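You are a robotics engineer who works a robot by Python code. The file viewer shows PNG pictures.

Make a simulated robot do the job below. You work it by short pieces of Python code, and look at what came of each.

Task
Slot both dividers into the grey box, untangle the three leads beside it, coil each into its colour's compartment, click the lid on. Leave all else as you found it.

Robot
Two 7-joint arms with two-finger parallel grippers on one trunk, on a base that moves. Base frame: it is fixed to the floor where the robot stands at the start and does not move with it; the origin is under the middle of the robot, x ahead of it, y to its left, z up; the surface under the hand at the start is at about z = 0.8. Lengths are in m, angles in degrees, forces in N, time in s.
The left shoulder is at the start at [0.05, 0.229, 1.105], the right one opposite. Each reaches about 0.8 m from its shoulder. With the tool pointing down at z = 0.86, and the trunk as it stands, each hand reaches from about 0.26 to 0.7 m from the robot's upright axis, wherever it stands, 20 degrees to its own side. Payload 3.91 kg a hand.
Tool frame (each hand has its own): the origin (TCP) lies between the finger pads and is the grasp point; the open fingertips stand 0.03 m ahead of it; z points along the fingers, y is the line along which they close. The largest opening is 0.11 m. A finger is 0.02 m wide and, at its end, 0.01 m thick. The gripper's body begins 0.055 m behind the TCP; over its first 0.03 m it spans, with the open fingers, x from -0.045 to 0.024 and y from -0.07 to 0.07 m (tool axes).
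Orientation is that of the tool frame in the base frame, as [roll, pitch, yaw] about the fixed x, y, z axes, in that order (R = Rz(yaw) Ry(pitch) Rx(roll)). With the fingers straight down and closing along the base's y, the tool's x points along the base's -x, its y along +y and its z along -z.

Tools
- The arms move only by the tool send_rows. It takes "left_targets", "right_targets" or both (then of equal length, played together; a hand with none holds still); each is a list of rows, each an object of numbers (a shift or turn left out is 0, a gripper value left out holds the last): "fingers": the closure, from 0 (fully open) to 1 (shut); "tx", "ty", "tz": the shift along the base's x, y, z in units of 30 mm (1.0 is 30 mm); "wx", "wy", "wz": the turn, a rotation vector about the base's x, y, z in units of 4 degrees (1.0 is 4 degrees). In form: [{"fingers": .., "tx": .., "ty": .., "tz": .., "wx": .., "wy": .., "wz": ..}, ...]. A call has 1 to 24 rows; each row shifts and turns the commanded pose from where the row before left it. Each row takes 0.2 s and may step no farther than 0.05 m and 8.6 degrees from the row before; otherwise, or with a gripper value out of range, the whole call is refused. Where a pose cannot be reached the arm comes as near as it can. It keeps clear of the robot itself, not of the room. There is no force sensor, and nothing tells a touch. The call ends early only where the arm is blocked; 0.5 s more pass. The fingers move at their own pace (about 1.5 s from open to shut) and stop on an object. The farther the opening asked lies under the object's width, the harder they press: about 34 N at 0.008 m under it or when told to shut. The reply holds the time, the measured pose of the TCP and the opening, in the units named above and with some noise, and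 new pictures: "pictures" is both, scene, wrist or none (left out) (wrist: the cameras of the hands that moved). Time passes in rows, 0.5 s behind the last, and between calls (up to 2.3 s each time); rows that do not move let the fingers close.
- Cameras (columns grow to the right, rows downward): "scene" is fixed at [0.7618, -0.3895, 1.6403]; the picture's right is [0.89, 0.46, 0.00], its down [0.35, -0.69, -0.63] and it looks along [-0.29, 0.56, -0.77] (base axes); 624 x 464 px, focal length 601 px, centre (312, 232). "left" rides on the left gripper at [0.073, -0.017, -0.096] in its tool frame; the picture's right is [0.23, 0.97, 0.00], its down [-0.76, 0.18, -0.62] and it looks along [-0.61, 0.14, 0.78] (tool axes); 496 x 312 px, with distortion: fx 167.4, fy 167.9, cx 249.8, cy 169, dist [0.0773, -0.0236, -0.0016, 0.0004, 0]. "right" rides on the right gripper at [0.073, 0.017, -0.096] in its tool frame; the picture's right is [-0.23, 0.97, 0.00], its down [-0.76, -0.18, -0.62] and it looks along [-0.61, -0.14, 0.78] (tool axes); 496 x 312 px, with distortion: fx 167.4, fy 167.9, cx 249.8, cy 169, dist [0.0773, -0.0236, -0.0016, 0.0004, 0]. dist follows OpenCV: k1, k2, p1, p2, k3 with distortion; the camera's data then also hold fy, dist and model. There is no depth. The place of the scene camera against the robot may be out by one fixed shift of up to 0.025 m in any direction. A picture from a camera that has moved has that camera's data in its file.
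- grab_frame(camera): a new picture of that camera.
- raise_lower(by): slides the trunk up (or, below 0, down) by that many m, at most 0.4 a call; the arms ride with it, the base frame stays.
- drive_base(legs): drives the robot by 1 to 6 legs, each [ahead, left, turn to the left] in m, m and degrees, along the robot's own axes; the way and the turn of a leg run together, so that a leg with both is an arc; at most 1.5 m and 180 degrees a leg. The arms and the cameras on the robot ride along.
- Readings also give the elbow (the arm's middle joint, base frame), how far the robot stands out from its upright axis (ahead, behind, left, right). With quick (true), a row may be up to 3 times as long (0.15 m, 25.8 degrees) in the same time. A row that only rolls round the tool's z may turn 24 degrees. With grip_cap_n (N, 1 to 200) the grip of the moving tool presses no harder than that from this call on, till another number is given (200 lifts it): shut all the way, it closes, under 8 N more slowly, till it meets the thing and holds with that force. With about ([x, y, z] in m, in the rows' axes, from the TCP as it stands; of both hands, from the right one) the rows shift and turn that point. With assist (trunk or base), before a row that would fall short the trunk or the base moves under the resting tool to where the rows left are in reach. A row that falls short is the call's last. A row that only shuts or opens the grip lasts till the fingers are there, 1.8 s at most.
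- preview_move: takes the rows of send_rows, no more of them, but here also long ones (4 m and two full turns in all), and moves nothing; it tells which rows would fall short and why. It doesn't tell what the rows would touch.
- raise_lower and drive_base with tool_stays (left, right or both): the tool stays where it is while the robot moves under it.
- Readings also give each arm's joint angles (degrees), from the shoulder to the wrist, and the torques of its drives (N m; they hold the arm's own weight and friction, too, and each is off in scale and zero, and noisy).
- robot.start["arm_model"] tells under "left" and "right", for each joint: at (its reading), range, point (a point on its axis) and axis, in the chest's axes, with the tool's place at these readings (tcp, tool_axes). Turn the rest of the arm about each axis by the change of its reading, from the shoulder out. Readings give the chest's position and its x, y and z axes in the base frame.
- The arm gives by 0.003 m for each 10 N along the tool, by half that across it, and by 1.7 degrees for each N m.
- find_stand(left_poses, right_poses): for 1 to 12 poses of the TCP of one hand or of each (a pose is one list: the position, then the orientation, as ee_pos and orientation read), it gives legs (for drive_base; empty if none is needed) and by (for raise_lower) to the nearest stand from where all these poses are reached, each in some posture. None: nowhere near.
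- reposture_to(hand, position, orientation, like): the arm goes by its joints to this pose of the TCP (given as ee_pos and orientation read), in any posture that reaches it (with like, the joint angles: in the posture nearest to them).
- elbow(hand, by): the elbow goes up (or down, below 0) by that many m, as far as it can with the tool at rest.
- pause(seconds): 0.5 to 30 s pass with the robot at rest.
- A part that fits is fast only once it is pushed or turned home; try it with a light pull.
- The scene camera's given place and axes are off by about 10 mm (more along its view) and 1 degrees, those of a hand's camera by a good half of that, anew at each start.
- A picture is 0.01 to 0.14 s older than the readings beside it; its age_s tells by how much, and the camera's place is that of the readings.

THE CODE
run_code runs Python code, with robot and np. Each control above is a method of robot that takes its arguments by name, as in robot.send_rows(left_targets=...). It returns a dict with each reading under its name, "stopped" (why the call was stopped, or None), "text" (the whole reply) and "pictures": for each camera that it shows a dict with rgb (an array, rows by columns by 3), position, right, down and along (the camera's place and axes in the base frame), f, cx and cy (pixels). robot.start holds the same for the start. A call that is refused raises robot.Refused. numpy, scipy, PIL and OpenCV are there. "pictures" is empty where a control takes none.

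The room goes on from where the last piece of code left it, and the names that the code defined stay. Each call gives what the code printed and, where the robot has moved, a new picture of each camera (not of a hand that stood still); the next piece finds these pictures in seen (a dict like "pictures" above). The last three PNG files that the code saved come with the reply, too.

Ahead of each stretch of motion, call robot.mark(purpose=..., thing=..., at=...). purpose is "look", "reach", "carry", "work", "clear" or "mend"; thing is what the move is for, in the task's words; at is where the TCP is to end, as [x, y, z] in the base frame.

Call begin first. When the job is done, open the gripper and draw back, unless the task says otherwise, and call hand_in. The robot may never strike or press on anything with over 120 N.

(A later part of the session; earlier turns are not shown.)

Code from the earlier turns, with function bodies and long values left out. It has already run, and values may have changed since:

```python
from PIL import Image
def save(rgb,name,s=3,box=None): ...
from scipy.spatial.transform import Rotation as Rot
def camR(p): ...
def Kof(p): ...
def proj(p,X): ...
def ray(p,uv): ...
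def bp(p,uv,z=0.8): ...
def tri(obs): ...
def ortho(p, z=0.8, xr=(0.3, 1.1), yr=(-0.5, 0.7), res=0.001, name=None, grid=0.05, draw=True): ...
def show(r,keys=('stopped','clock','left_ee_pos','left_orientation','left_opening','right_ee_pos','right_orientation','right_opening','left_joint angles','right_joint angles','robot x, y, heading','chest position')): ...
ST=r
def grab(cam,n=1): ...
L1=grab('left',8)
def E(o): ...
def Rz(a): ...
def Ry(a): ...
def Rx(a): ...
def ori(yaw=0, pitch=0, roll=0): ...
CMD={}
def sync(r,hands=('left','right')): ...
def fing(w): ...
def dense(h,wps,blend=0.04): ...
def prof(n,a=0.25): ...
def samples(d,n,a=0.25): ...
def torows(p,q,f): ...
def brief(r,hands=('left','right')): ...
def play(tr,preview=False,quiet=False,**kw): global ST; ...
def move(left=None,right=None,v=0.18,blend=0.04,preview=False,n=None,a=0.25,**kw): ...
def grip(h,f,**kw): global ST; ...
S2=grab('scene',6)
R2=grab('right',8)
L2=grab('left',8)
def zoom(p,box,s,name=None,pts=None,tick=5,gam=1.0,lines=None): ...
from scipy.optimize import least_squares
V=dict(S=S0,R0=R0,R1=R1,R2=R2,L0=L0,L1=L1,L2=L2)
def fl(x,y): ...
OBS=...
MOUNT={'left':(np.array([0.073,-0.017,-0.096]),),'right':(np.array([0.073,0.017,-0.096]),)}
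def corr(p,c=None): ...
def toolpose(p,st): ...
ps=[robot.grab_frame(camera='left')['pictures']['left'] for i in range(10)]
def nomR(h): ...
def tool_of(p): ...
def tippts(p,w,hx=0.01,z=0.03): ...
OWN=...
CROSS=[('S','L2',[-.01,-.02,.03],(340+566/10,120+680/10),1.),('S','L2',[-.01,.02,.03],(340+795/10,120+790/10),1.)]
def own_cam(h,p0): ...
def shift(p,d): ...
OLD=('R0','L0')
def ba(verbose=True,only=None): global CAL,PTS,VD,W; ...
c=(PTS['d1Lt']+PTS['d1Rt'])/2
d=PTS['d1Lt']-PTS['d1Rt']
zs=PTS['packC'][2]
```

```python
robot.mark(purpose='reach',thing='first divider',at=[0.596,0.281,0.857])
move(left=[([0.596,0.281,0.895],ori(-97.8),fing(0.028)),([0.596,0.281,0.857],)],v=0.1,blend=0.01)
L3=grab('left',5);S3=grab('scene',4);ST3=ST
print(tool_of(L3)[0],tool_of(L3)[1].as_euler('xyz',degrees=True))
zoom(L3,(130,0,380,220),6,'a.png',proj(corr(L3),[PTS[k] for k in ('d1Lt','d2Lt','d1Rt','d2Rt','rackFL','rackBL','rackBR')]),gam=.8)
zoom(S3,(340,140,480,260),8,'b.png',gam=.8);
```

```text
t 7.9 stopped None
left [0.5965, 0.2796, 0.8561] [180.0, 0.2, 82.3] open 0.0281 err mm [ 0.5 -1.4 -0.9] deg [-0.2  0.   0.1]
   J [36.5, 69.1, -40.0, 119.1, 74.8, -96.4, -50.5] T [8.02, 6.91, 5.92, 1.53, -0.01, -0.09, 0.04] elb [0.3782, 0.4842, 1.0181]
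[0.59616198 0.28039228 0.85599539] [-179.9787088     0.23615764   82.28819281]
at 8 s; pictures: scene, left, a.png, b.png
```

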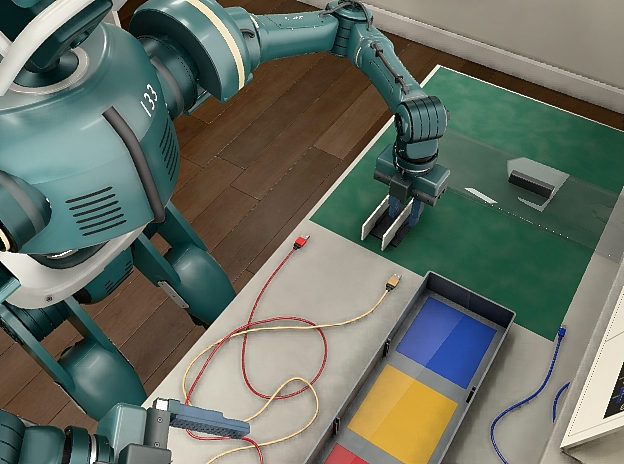

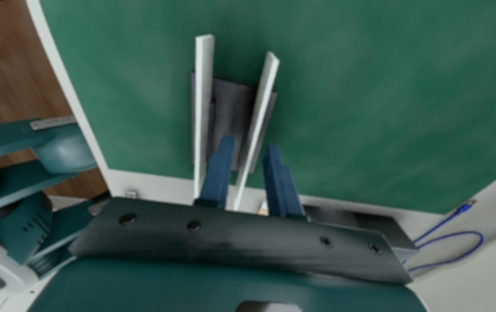

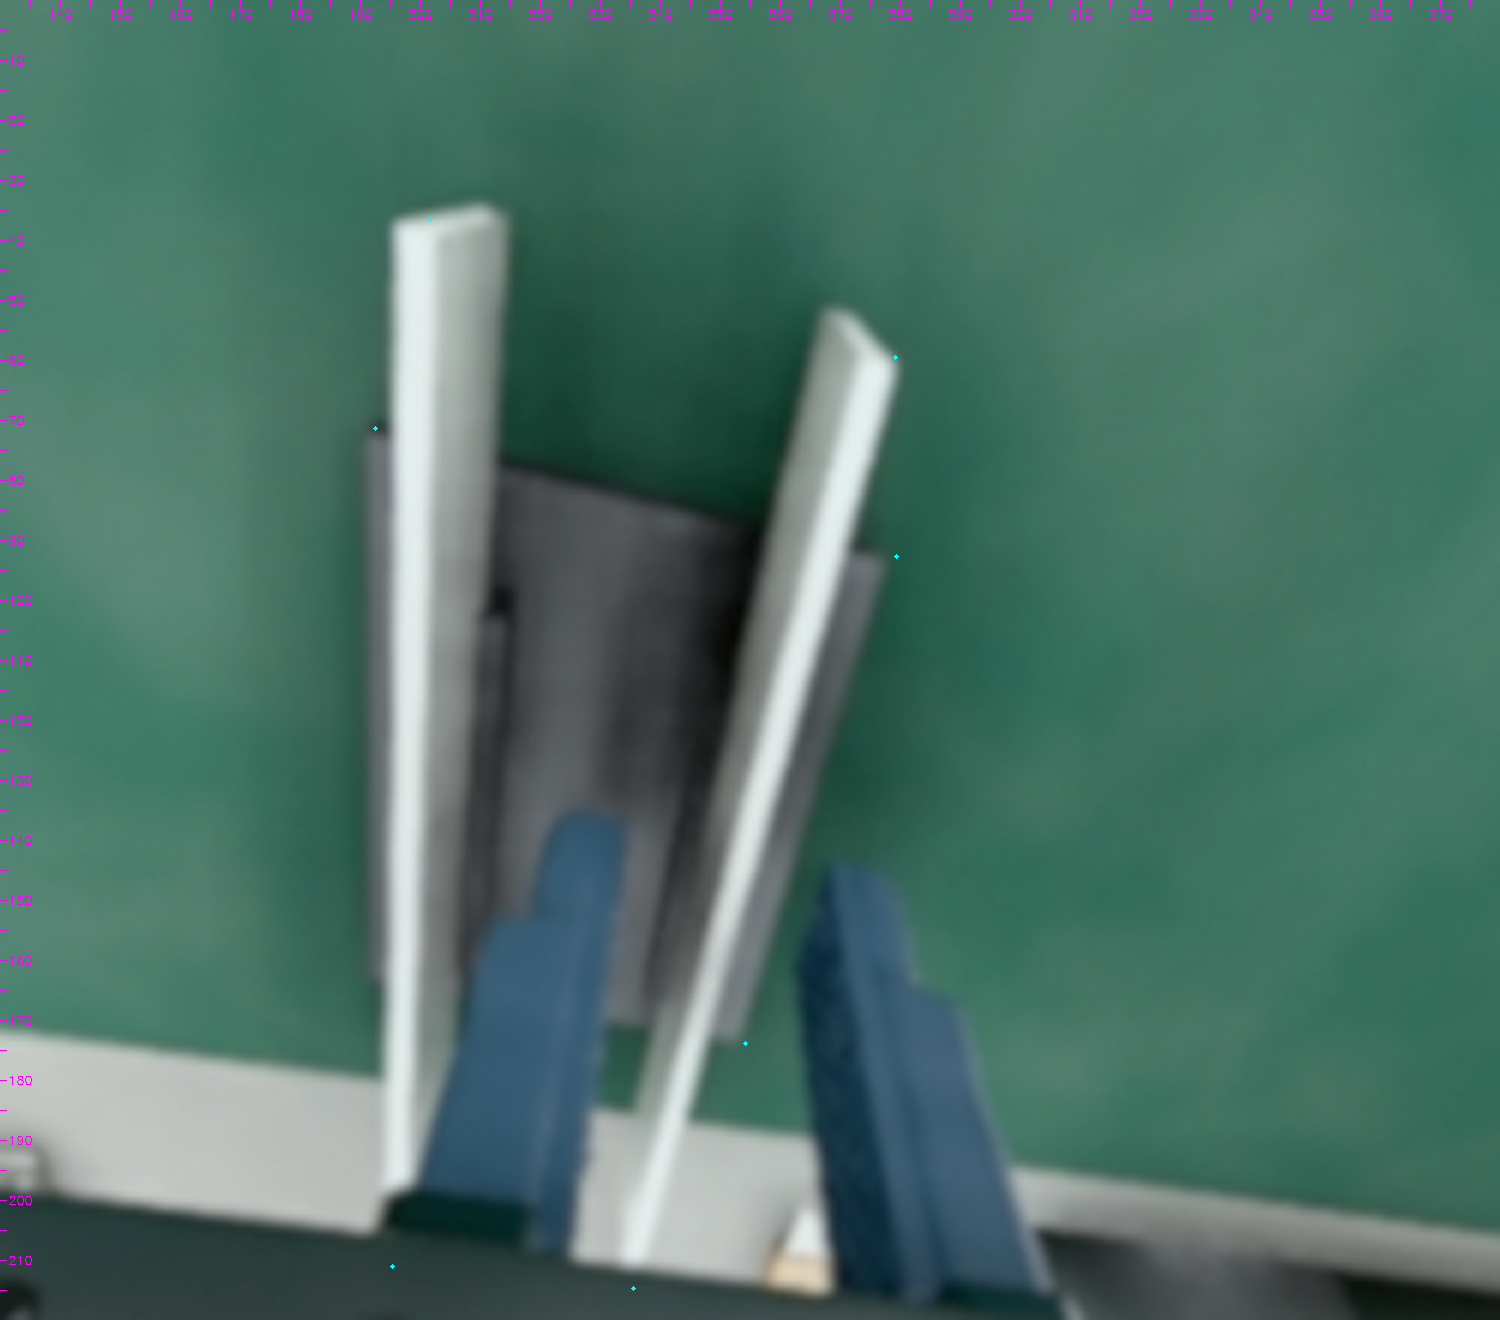

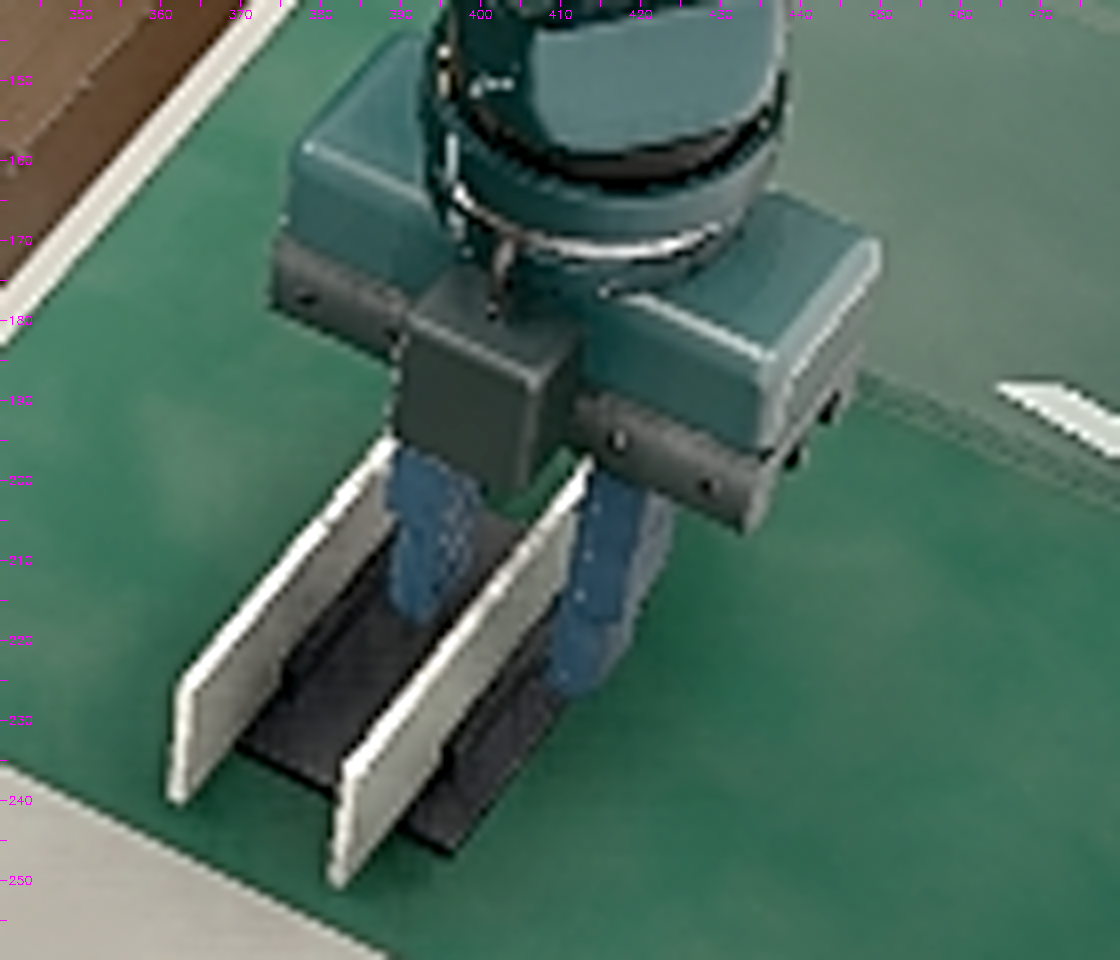

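```python
def ownc(h): return corr(own_cam(h,V['L0' if h=='left' else 'R0']))
V['L3']=L3
OBS['d2Lt']['L3']=(276.5,59.8);OBS['d1Lt']['L3']=(198.8,37.6);OBS['rackFL']['L3']=(190.5,72.3);OBS['rackBL']['L3']=(277.5,92.6);OBS['rackBR']['L3']=(253.3,173.5)
ba(True,('d1','d2'))
for z in (0.004,0.007): print(bp(ownc('left'),[(276.5,59.8),(255.5,140),(235.6,209)],z).round(4))
print('bottom',bp(ownc('left'),[(269,52)],0.046).round(4))
```

```text
scene [ 3.3 11.9 10. ] [ 0.19  0.11 -0.43] sd [5.9 3.5 4.1] [0.2  0.34 0.23]
left [-0.2 -0.2 -7.2] [ 0.11 -0.13 -0.5 ] sd [0.6 1.5 1.7] [0.27 0.19 0.16]
right [ 1.7  5.7 -5.3] [-0.13 -0.52 -0.2 ] sd [0.7 1.2 1.6] [0.24 0.21 0.14]
base,tip [ 0.9  2.9 -3.2 -0.3 -5. ]
{'R0': [0.0, -0.0, 0.9], 'R1': [-0.2, 0.8, 0.9], 'R2': [0.2, 0.2, 0.0], 'L0': [0.0, 0.1, -0.1], 'L1': [-1.6, -0.3, 0.2], 'L2': [-0.5, -0.2, 0.3], 'L3': [1.0, 0.2, -0.0]}
d1Lt [0.5657 0.3544 0.8501] [0.9 0.6 2.5]
d2Lt [0.6055 0.349  0.8499] [0.9 0.6 2.3]
d1Rt [0.5473 0.2168 0.8514] [1.  1.2 2.3]
d2Rt [0.5872 0.2118 0.8502] [0.8 0.9 2.1]
d1Rb [0.5478 0.2163 0.8128] [1.  1.3 2.5]
rms 0.36701498607005134 [('x_rg5', 'S', array([ 1.1, -0.1])), ('x_rg4', 'S', array([0.6, 1.7])), ('x_rg4', 'R0', array([-1.4, -0. ])), ('redA', 'L2', array([-1.4,  0. ])), ('boxBLt', 'L2', array([1.4, 0.2])), ('own', 'left', array([1.1, 0.4])), ('cross', 'S', array([-0.6, -1.3]))]
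[[ 0.0692 -0.0013  0.004 ]
 [ 0.0218 -0.0006  0.004 ]
 [-0.0571 -0.0012  0.004 ]]
[[ 0.0689 -0.0008  0.007 ]
 [ 0.0202 -0.0001  0.007 ]
 [-0.0609 -0.0007  0.007 ]]
bottom [[ 0.069  -0.0012  0.046 ]]
at 8 s; pictures: none, as the robot has not moved
```

```python
robot.mark(purpose='reach',thing='first divider',at=[0.596,0.281,0.857])
r=grip('left',1.0)
if 0.0005<r['left_opening']<0.007:
    robot.mark(purpose='carry',thing='first divider',at=[0.7335,0.030,0.915])
    move(left=[([0.596,0.281,0.93],),([0.67,0.16,0.95],ori(-52)),([0.7335,0.030,0.935],ori(-5.8)),([0.7335,0.030,0.912],)],v=0.16,blend=0.025)
    L4=grab('left',6);S4=grab('scene',6);R4=grab('right',6);ST4=ST
    print(tool_of(L4)[0],tool_of(L4)[1].as_euler('xyz',degrees=True))
    zoom(L4,(0,0,496,230),4,'a.png',gam=.8)
    zoom(S4,(360,260,530,430),8,'b.png',gam=.8)
```

```text
t 8.7 stopped None
left [0.5964, 0.2797, 0.8562] [180.0, 0.1, 82.3] open 0.0019 err mm [ 0.4 -1.3 -0.8] deg [-0.1  0.   0.1]
   J [36.5, 69.2, -40.0, 119.1, 74.8, -96.4, -50.5] T [8.36, 6.07, 5.82, 1.16, -0.08, -0.08, 0.01] elb [0.3782, 0.4842, 1.0181]
t 15.4 stopped None
left [0.7354, 0.0286, 0.912] [179.9, 0.1, 174.0] open 0.0019 err mm [ 1.9 -1.4 -0. ] deg [ 0.1 -0.1 -0.2]
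   J [78.3, 20.6, -72.4, 76.2, 76.0, -100.2, 52.6] T [15.93, 0.52, 5.97, 1.47, -0.07, 0.01, 0.04] elb [0.5631, 0.2747, 1.0549]
[0.73618675 0.03029629 0.91147153] [-1.79868020e+02  8.18949884e-03  1.73877825e+02]
at 15 s; pictures: scene, left, a.png, b.png
```

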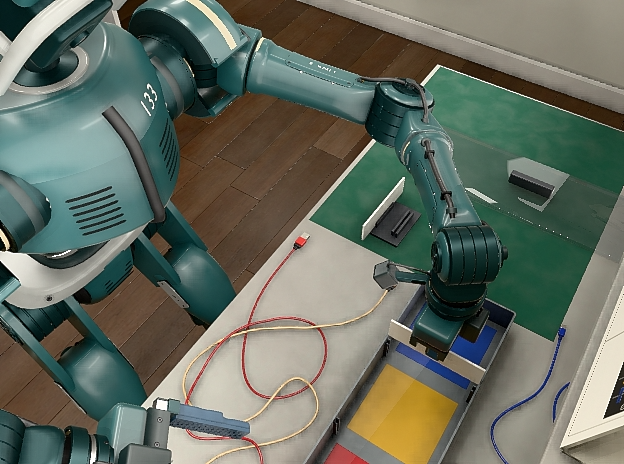

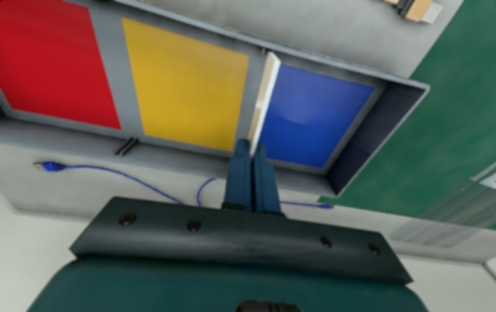

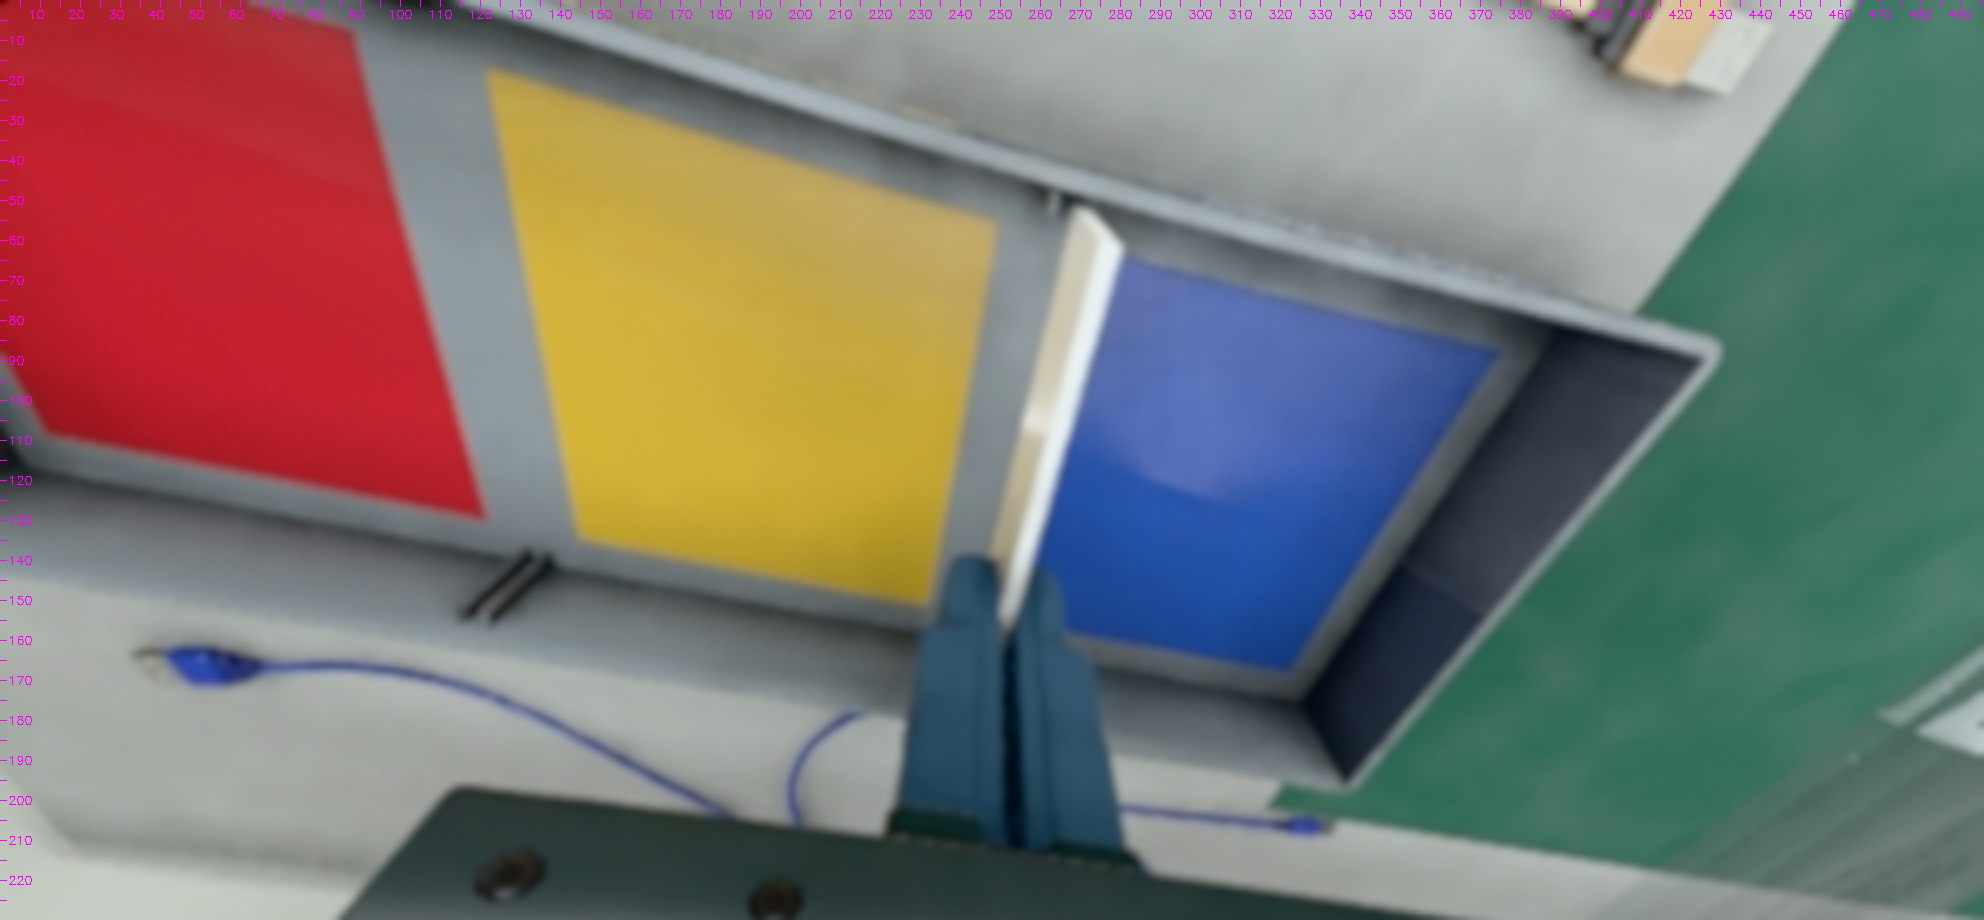

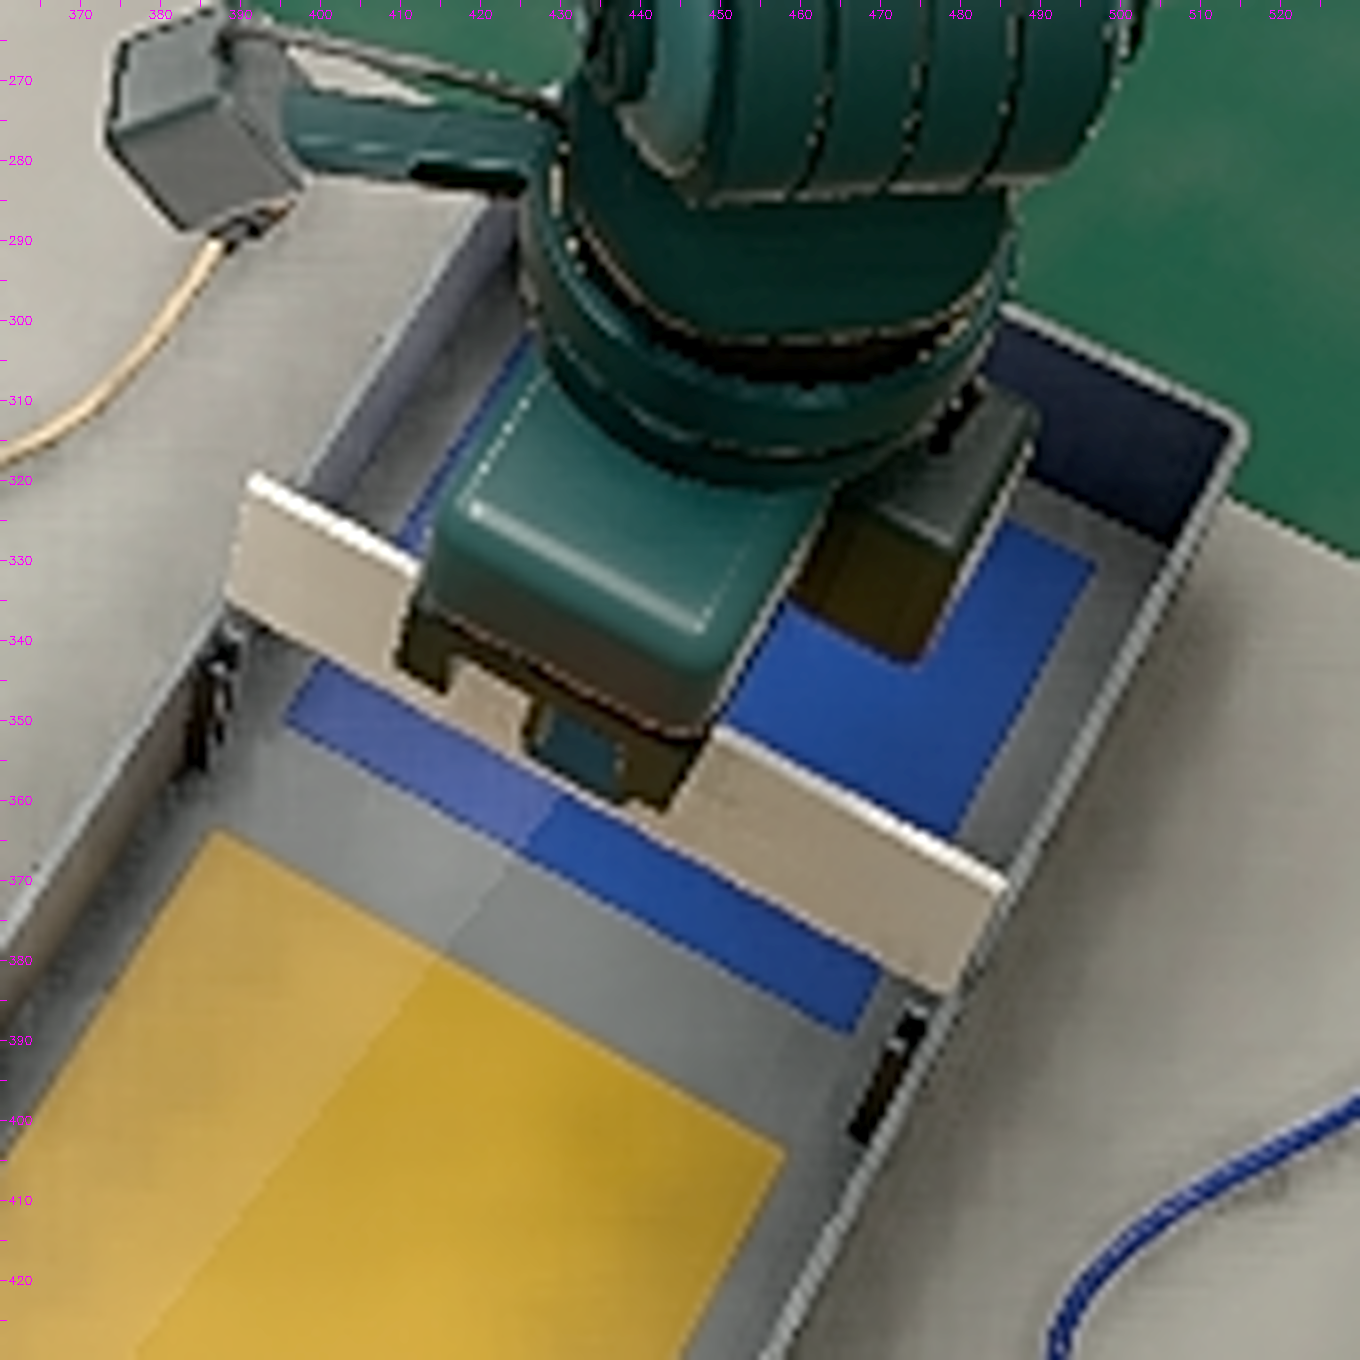

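```python
V['L4']=L4
def add(n,**kw): OBS.setdefault(n,{}).update(kw)
add('goldFR',L4=(486/4,67/4),S=(320+162/6,260+1000/6)); add('goldFL',L4=(999/4,221/4),S=(360+217/8,260+828/8))
add('goldBR',L4=(578/4,540/4)); add('redFL',L4=(354/4,32/4),S=(320+104/6,260+1097/6)); add('redBL',L4=(488/4,521/4))
add('redBR',L4=(48/4,433/4),R1=(772/4,791/4)); add('blueFL',L4=(1502/4,350/4),S=(320+657/6,260+216/6)); add('blueBL',L4=(1292/4,673/4))
add('boxFLt',L4=(1712/4,352/4)); add('boxBLt',L4=(1349/4,783/4)); add('matBR',L4=(1268/4,807/4)); add('goldBL',S=(360+785/8,260+1154/8))
add('slot2Bt',L4=(477/4,620/4),R2=(170+746/7,209/7)); add('slot2Bb',L4=(540/4,556/4),R2=(170+727/7,53/7))
add('blueA',L4=(193/4,665/4),R2=(170+213/7,192/7)); add('blueC',L4=(1306/4,826/4))
add('hNt',L4=(1112/4,240/4),S=(360+253/8,260+480/8))
ba(True,('gold','red','blue','box','slot','h'))
zoom(L4,(230,30,310,110),16,'a.png',gam=.8)
zoom(R4,(290,0,440,110),12,'b.png',gam=.8);
```

```text
scene [3.9 7.6 7.7] [ 0.35  0.13 -0.31] sd [5.4 4.  3.7] [0.22 0.32 0.22]
left [-0.9  1.  -8.2] [-0.12 -0.39 -0.39] sd [0.6 1.4 1.8] [0.26 0.18 0.14]
right [ 1.7  6.2 -5.9] [-0.08 -0.52 -0.18] sd [0.6 1.2 1.7] [0.24 0.2  0.14]
base,tip [ 0.8  3.1 -3.6 -0.3 -5.9]
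{'R0': [-0.1, 0.2, 1.4], 'R1': [-0.0, 1.0, 0.8], 'R2': [0.5, -0.1, 0.4], 'L0': [0.2, -0.1, 0.1], 'L1': [-1.7, 0.3, 0.2], 'L2': [-0.5, 0.0, 0.5], 'L3': [1.0, 0.8, 0.1], 'L4': [0.0, -0.9, -0.2]}
redA [0.4534 0.17   0.8109] [1.1 1.  2.2]
goldA [0.6277 0.1636 0.8096] [0.8 0.9 2.2]
boxFLt [0.6788 0.178  0.8523] [0.7 0.9 2.2]
boxFLb [0.6779 0.1769 0.8021] [0.9 1.  2.3]
boxBLt [0.8194 0.1642 0.8509] [1.1 1.1 2.5]
blueBR [0.7931 0.0383 0.8065] [1.1 1.2 2.4]
blueBL [0.8057 0.1542 0.8068] [1.2 1.5 2.8]
goldBL [0.7905 0.0127 0.8066] [1.1 1.2 2.4]
goldBR [ 0.7796 -0.1041  0.8069] [1.3 1.1 2.2]
redBL [ 0.777  -0.1307  0.8057] [1.3 1.2 2.1]
blueC [0.8957 0.1979 0.806 ] [1.3 1.2 2.7]
goldC [ 0.506  -0.2799  0.8049] [1.4 4.4 4.9]
goldFR [ 0.6639 -0.0899  0.8125] [0.9 1.2 2.5]
goldFL [0.6741 0.0223 0.8282] [ 4.4  1.5 49.6]
redFL [ 0.6618 -0.116   0.8113] [1.  1.3 2.4]
redBR [ 0.7733 -0.2656  0.79  ] [14.7 35.7 28.3]
blueFL [0.6917 0.1479 0.8377] [ 2.2 20.  34.8]
slot2Bt [ 0.7894 -0.1179  0.8431] [1.2 1.2 2.1]
slot2Bb [ 0.7877 -0.1184  0.8057] [1.5 1.3 2.3]
blueA [ 0.8496 -0.2506  0.8074] [1.7 1.4 2.2]
hNt [0.6652 0.032  0.9317] [ 3.1  5.6 34.6]
rms 0.9083171252376562 [('boxFLt', 'S', array([-0.1,  1.2])), ('boxBLt', 'S', array([-0.2,  1.3])), ('rackBL', 'S', array([ 0.4, -1.1])), ('x_rg4', 'S', array([ 0.7, -3.5])), ('goldFL', 'S', array([-0.1, -5.1])), ('redFL', 'S', array([ 1.1, -0.1])), ('blueFL', 'S', array([-0.3, -1.2])), ('hNt', 'S', array([-0.8, -6. ])), ('x_rg5', 'R1', array([-1.4,  0.1])), ('redBR', 'R1', array([-3.3, -1.3])), ('boxFLt', 'R2', array([-0.6,  1. ])), ('packC', 'R2', array([1.1, 0. ])), ('d1Lt', 'L1', array([-1.3, -0.4])), ('redA', 'L2', array([-1.8,  0. ])), ('boxBLt', 'L2', array([1.2, 0.2])), ('d1Lt', 'L2', array([0.5, 2.2])), ('d1Lt', 'L3', array([0.2, 3.4])),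 ('blueFL', 'L4', array([-0.1,  7.6])), ('own', 'left', array([ 1.1, -0. ])), ('own', 'left', array([1.3, 0.4]))]
at 15 s; pictures: a.png, b.png
```

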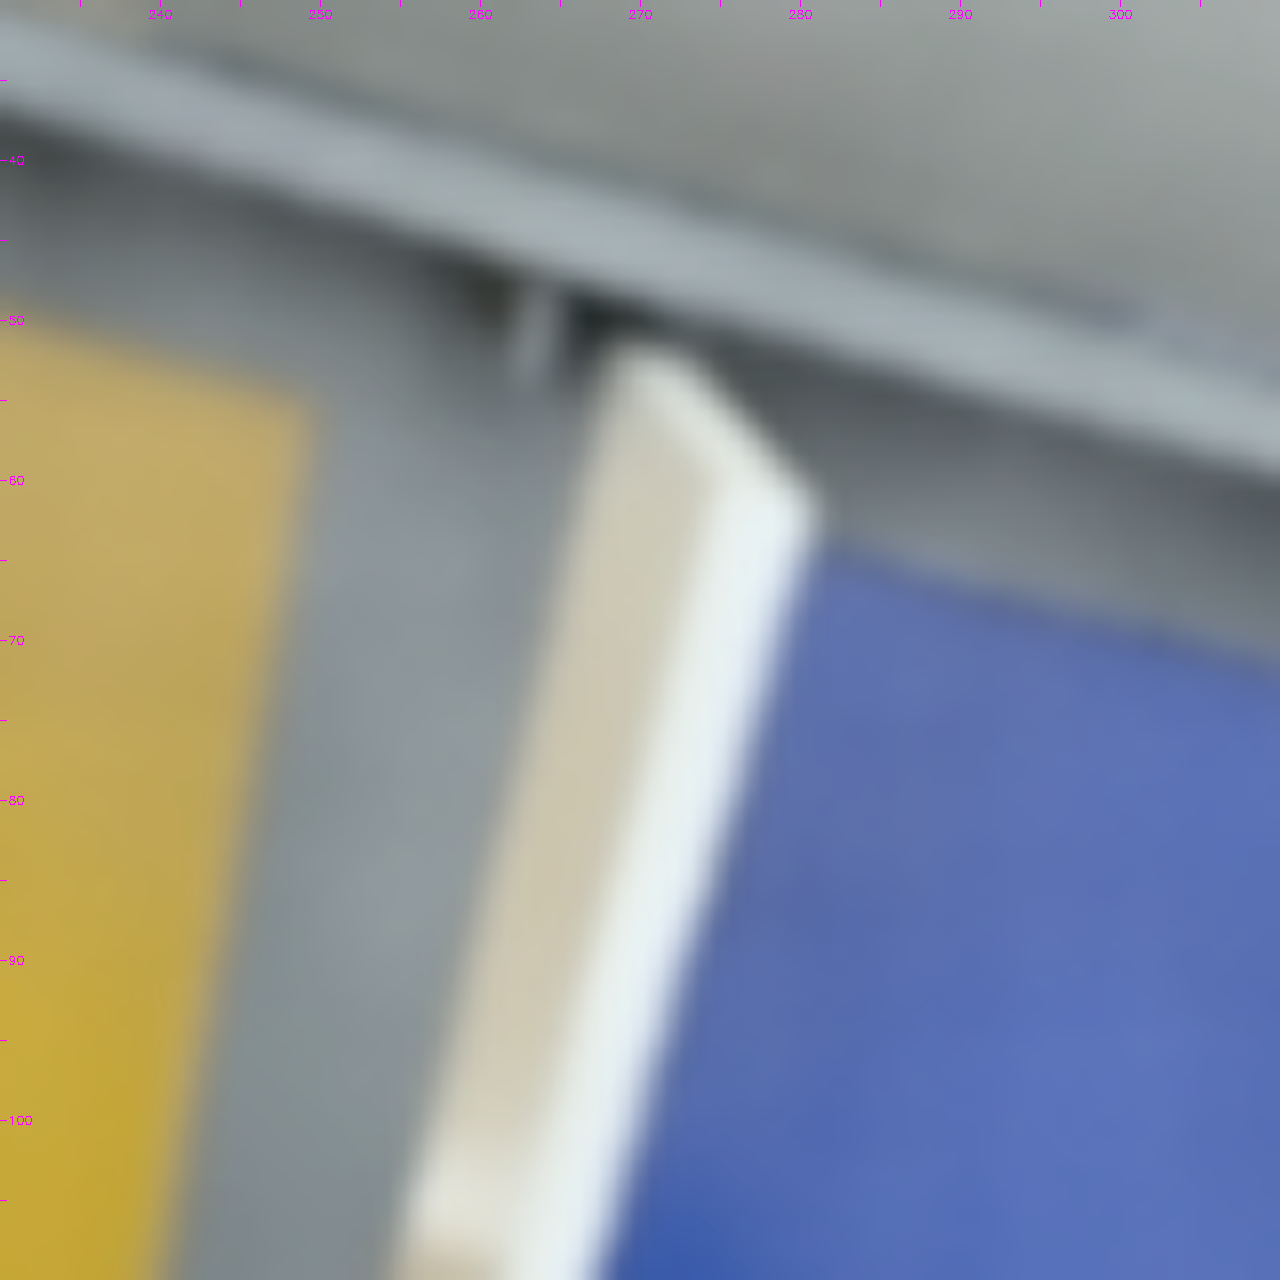

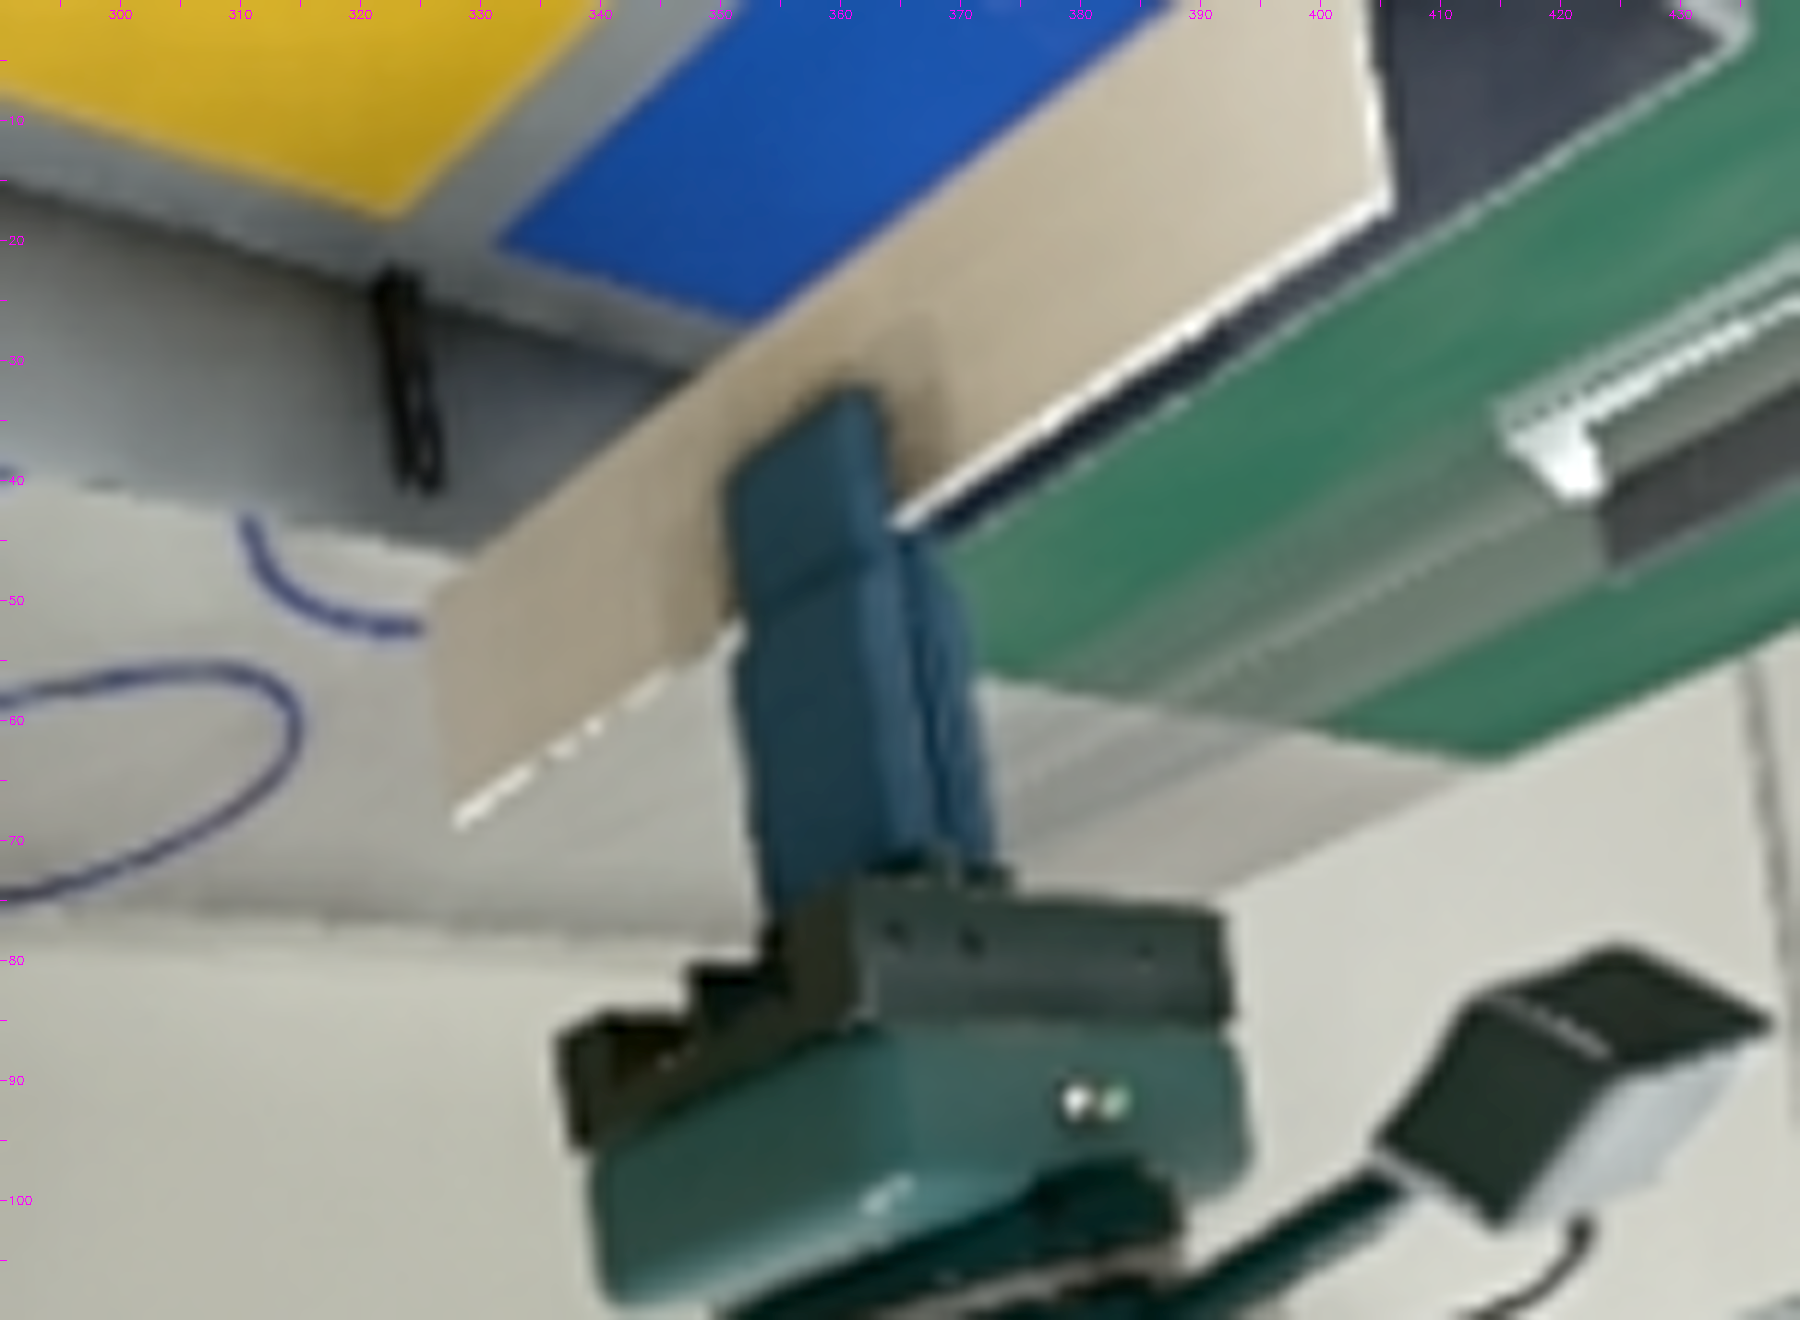

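```python
import types
def gn(res,x0,it=15,**kw):
    x=x0.copy(); w=None
    for i in range(it):
        r=res(x); J=np.empty((len(r),len(x)))
        for j in range(len(x)):
            d=np.zeros(len(x)); d[j]=1e-6; J[:,j]=(res(x+d)-r)/1e-6
        w=np.ones(len(r)) if i<2 else 1/np.sqrt(np.maximum(1,abs(r)/2))
        dx=np.linalg.lstsq(J*w[:,None],-r*w,rcond=None)[0]; x+=dx
        if i>2 and abs(dx).max()<3e-5: break
    return types.SimpleNamespace(x=x,jac=J*w[:,None])
_ls=least_squares
least_squares=lambda res,x0,**kw: gn(res,x0)
V['R4']=R4
add('hNt',R4=(290+1382/12,203/12),L4=(277.9,60.7)); add('hFt',R4=(290+459/12,823/12),S=(360+1003/8,260+883/8)); add('hFb',R4=(290+426/12,598/12),S=(360+950/8,260+994/8))
add('goldBL',R4=(290+396/12,221/12)); add('blueBR',R4=(290+492/12,245/12)); add('boxFLt',R4=(290+1738/12,35/12))
add('slot1Bt',R4=(290+420/12,492/12),S=(360+910/8,260+1015/8))
ba(True,('gold','red','blue','box','slot','h'))
```

```text
scene [ 1.4 18.7 15.8] [ 0.03 -0.04 -0.23] sd [3.7 2.5 2.1] [0.14 0.22 0.17]
left [ 0.  -3.4 -3.6] [ 0.2  -0.1  -0.46] sd [0.4 0.6 0.6] [0.19 0.13 0.11]
right [ 1.7  3.4 -1.4] [-0.4  -0.51 -0.23] sd [0.5 0.5 0.6] [0.16 0.14 0.1 ]
base,tip [ 2.4  1.3  0.1 -0.3 -0.3]
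{'R0': [0.2, -0.2, 0.7], 'R1': [0.9, 0.7, 0.6], 'R2': [-0.1, -0.0, -0.7], 'L0': [-0.2, 0.3, -0.1], 'L1': [-1.1, -0.3, 0.2], 'L2': [-0.0, -0.1, 0.2], 'L3': [1.3, 0.1, -0.2], 'L4': [-0.8, -0.6, -0.1], 'R4': [-0.3, 0.1, -0.5]}
redA [0.4544 0.1692 0.8044] [0.7 0.8 1. ]
goldA [0.628  0.1629 0.8043] [0.6 0.6 0.9]
boxFLt [0.6789 0.1771 0.8471] [0.5 0.6 0.9]
boxFLb [0.678  0.1764 0.7979] [0.7 0.7 1.1]
boxBLt [0.8186 0.1629 0.8459] [0.8 0.8 1.2]
blueBR [0.7925 0.037  0.8024] [0.8 0.8 1.1]
blueBL [0.8053 0.1526 0.8019] [1.  1.2 1.7]
goldBL [0.7901 0.0113 0.8025] [0.8 0.8 1.1]
goldBR [ 0.7782 -0.1038  0.8032] [1.1 0.8 1.3]
redBL [ 0.7755 -0.1302  0.8022] [1.  0.8 1.2]
blueC [0.8951 0.1963 0.8007] [1.  1.  1.4]
goldC [ 0.5067 -0.2766  0.8021] [1.1 2.6 2.6]
goldFR [ 0.6631 -0.0909  0.8042] [0.8 0.8 1.3]
goldFL [0.6754 0.0232 0.8025] [0.7 0.8 2.1]
redFL [ 0.6609 -0.117   0.8037] [0.8 0.8 1.3]
redBR [ 0.7629 -0.245   0.8023] [1.7 2.8 2.5]
blueFL [0.6905 0.1655 0.8007] [0.7 2.8 4. ]
slot2Bt [ 0.788  -0.1176  0.8392] [1.1 0.9 1.2]
slot2Bb [ 0.7861 -0.1179  0.8025] [1.1 0.9 1.3]
blueA [ 0.8467 -0.2496  0.805 ] [1.4 1.1 1.3]
hNt [0.6668 0.0369 0.9008] [0.6 0.7 1.1]
hFt [0.8032 0.0213 0.9014] [1.  1.2 1.6]
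hFb [0.8035 0.0219 0.8593] [1.  1.2 1.7]
slot1Bt [0.7998 0.0233 0.8429] [1.  1.2 1.7]
rms 0.30888089518033873 [('boxBLt', 'R2', array([ 0.7, -1. ])), ('slot1Bt', 'R4', array([1.2, 0.2])), ('own', 'left', array([1. , 0.5])), ('own', 'left', array([-1. ,  0.4])), ('cross', 'S', array([-0.5, -1.6]))]
at 15 s; pictures: none, as the robot has not moved
```

```python
def boxfit(pix,cam,z,a=0.058,pitch=0.1416):
    # pix: names -> pixels of floor-mark corners; gives centre, yaw in cam's frame
    M={}
    for c,yc in (('red',-pitch),('gold',0),('blue',pitch)):
        for n,(sx,sy) in dict(FL=(-1,1),FR=(-1,-1),BL=(1,1),BR=(1,-1)).items(): M[c+n]=(sx*a,yc+sy*a)
    X=bp(cam,list(pix.values()),z)[:,:2]; m=np.array([M[k] for k in pix])
    zx=(X-X.mean(0))@[1,1j]; zm=(m-m.mean(0))@[1,1j]; s=(zx*zm.conj()).sum()/(abs(zm)**2).sum()
    c=X.mean(0)@[1,1j]-s*(m.mean(0)@[1,1j])
    print('scale',abs(s).round(4),'yaw',np.degrees(np.angle(s)).round(2),'centre',np.round([c.real,c.imag],4),'res mm',(abs(zx-s*zm)*1000).round(1))
    return c,s
px={n:OBS[n]['L4'] for n in ('goldFR','goldFL','goldBR','redFL','redBL','blueFL','blueBL')}
c,s=boxfit(px,W['L4'],0.8025)
for sg in (1,-1): z=c+s*1j*0.0708*sg; print('slot',z.real.round(4),z.imag.round(4))
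print('near bottom',bp(W['L4'],[(270.3,51.8)],0.859).round(4),'near top',bp(W['L4'],[(277.9,60.7),(261.2,115)],0.901).round(4))
print('rib',bp(W['L4'],[(263.7,49),(263,53)],0.840).round(4),'inner wall',bp(W['L4'],[(240,41.2),(280,52),(310,60.3)],0.847).round(4))
t,q=tool_of(shift(L4,VD['L4'])); print(t,q.as_euler('xyz',degrees=True),CMD['left'][0])
px={n:OBS[n]['S'] for n in OBS if n[:4] in('gold','blue','redF','redB') and n[-2:] in('FL','FR','BL','BR') and 'S' in OBS[n]}
c,s=boxfit(px,W['S'],0.8025)
for sg in (1,-1): z=c+s*1j*0.0708*sg; print('slot',z.real.round(4),z.imag.round(4))
print(bp(W['S'],[(360+222/8,260+601/8),(360+950/8,260+994/8)],0.859).round(4))
```

```text
scale 1.0019 yaw -5.95 centre [ 0.727  -0.0404] res mm [0.4 0.2 0.2 0.4 0.7 0.3 0.6]
slot 0.7343 0.0301
slot 0.7196 -0.111
near bottom [[0.6665 0.0368 0.859 ]] near top [[0.6668 0.0369 0.901 ]
 [0.6961 0.0328 0.901 ]]
rib [[0.6666 0.0333 0.84  ]
 [0.6692 0.0332 0.84  ]] inner wall [[0.6638 0.0143 0.847 ]
 [0.6666 0.0456 0.847 ]
 [0.6693 0.0706 0.847 ]]
[0.73540702 0.02972214 0.91136512] [-1.79838362e+02 -2.49789469e-02  1.73914300e+02] [0.7335 0.03   0.912 ]
scale 0.994 yaw -6.19 centre [ 0.7266 -0.0398] res mm [0.5 0.1 1.1 0.6 0.4 0.6 0.5]
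slot 0.7342 0.0302
slot 0.719 -0.1097
[[0.6656 0.0359 0.859 ]
 [0.8035 0.0221 0.859 ]]
at 15 s; pictures: none, as the robot has not moved
```

```python
robot.mark(purpose='carry',thing='first divider',at=[0.7333,0.0306,0.855])
move(left=[([0.7333,0.0306,0.905],ori(-5.65)),([0.7333,0.0306,0.884],)],v=0.035,blend=0.003)
L5=grab('left',4);S5=grab('scene',4);R5=grab('right',4)
print(tool_of(L5)[0],tool_of(L5)[1].as_euler('xyz',degrees=True))
def side(*ims):
    H=max(i.shape[0] for i in ims); return np.hstack([np.pad(i,((0,H-i.shape[0]),(0,6),(0,0))) for i in ims])
Image.fromarray(side(zoom(L5,(235,30,305,110),10,gam=.8),zoom(R5,(305,0,415,60),10,gam=.8))).save('a.png')
zoom(S5,(370,320,500,420),10,'b.png',gam=.8);
```

```text
t 17.0 stopped None
left [0.7349, 0.0307, 0.8831] [-179.9, -0.1, 174.2] open 0.0019 err mm [ 1.6  0.1 -0.9] deg [-0.1  0.1 -0.1]
   J [75.6, 20.8, -73.3, 76.1, 74.1, -97.6, 52.6] T [15.54, -0.1, 5.87, 1.12, -0.08, -0.06, 0.06] elb [0.5631, 0.2742, 1.0375]
[0.73593232 0.02955861 0.882996  ] [-1.79837408e+02 -4.40921096e-02  1.74266660e+02]
at 17 s; pictures: scene, left, a.png, b.png
```

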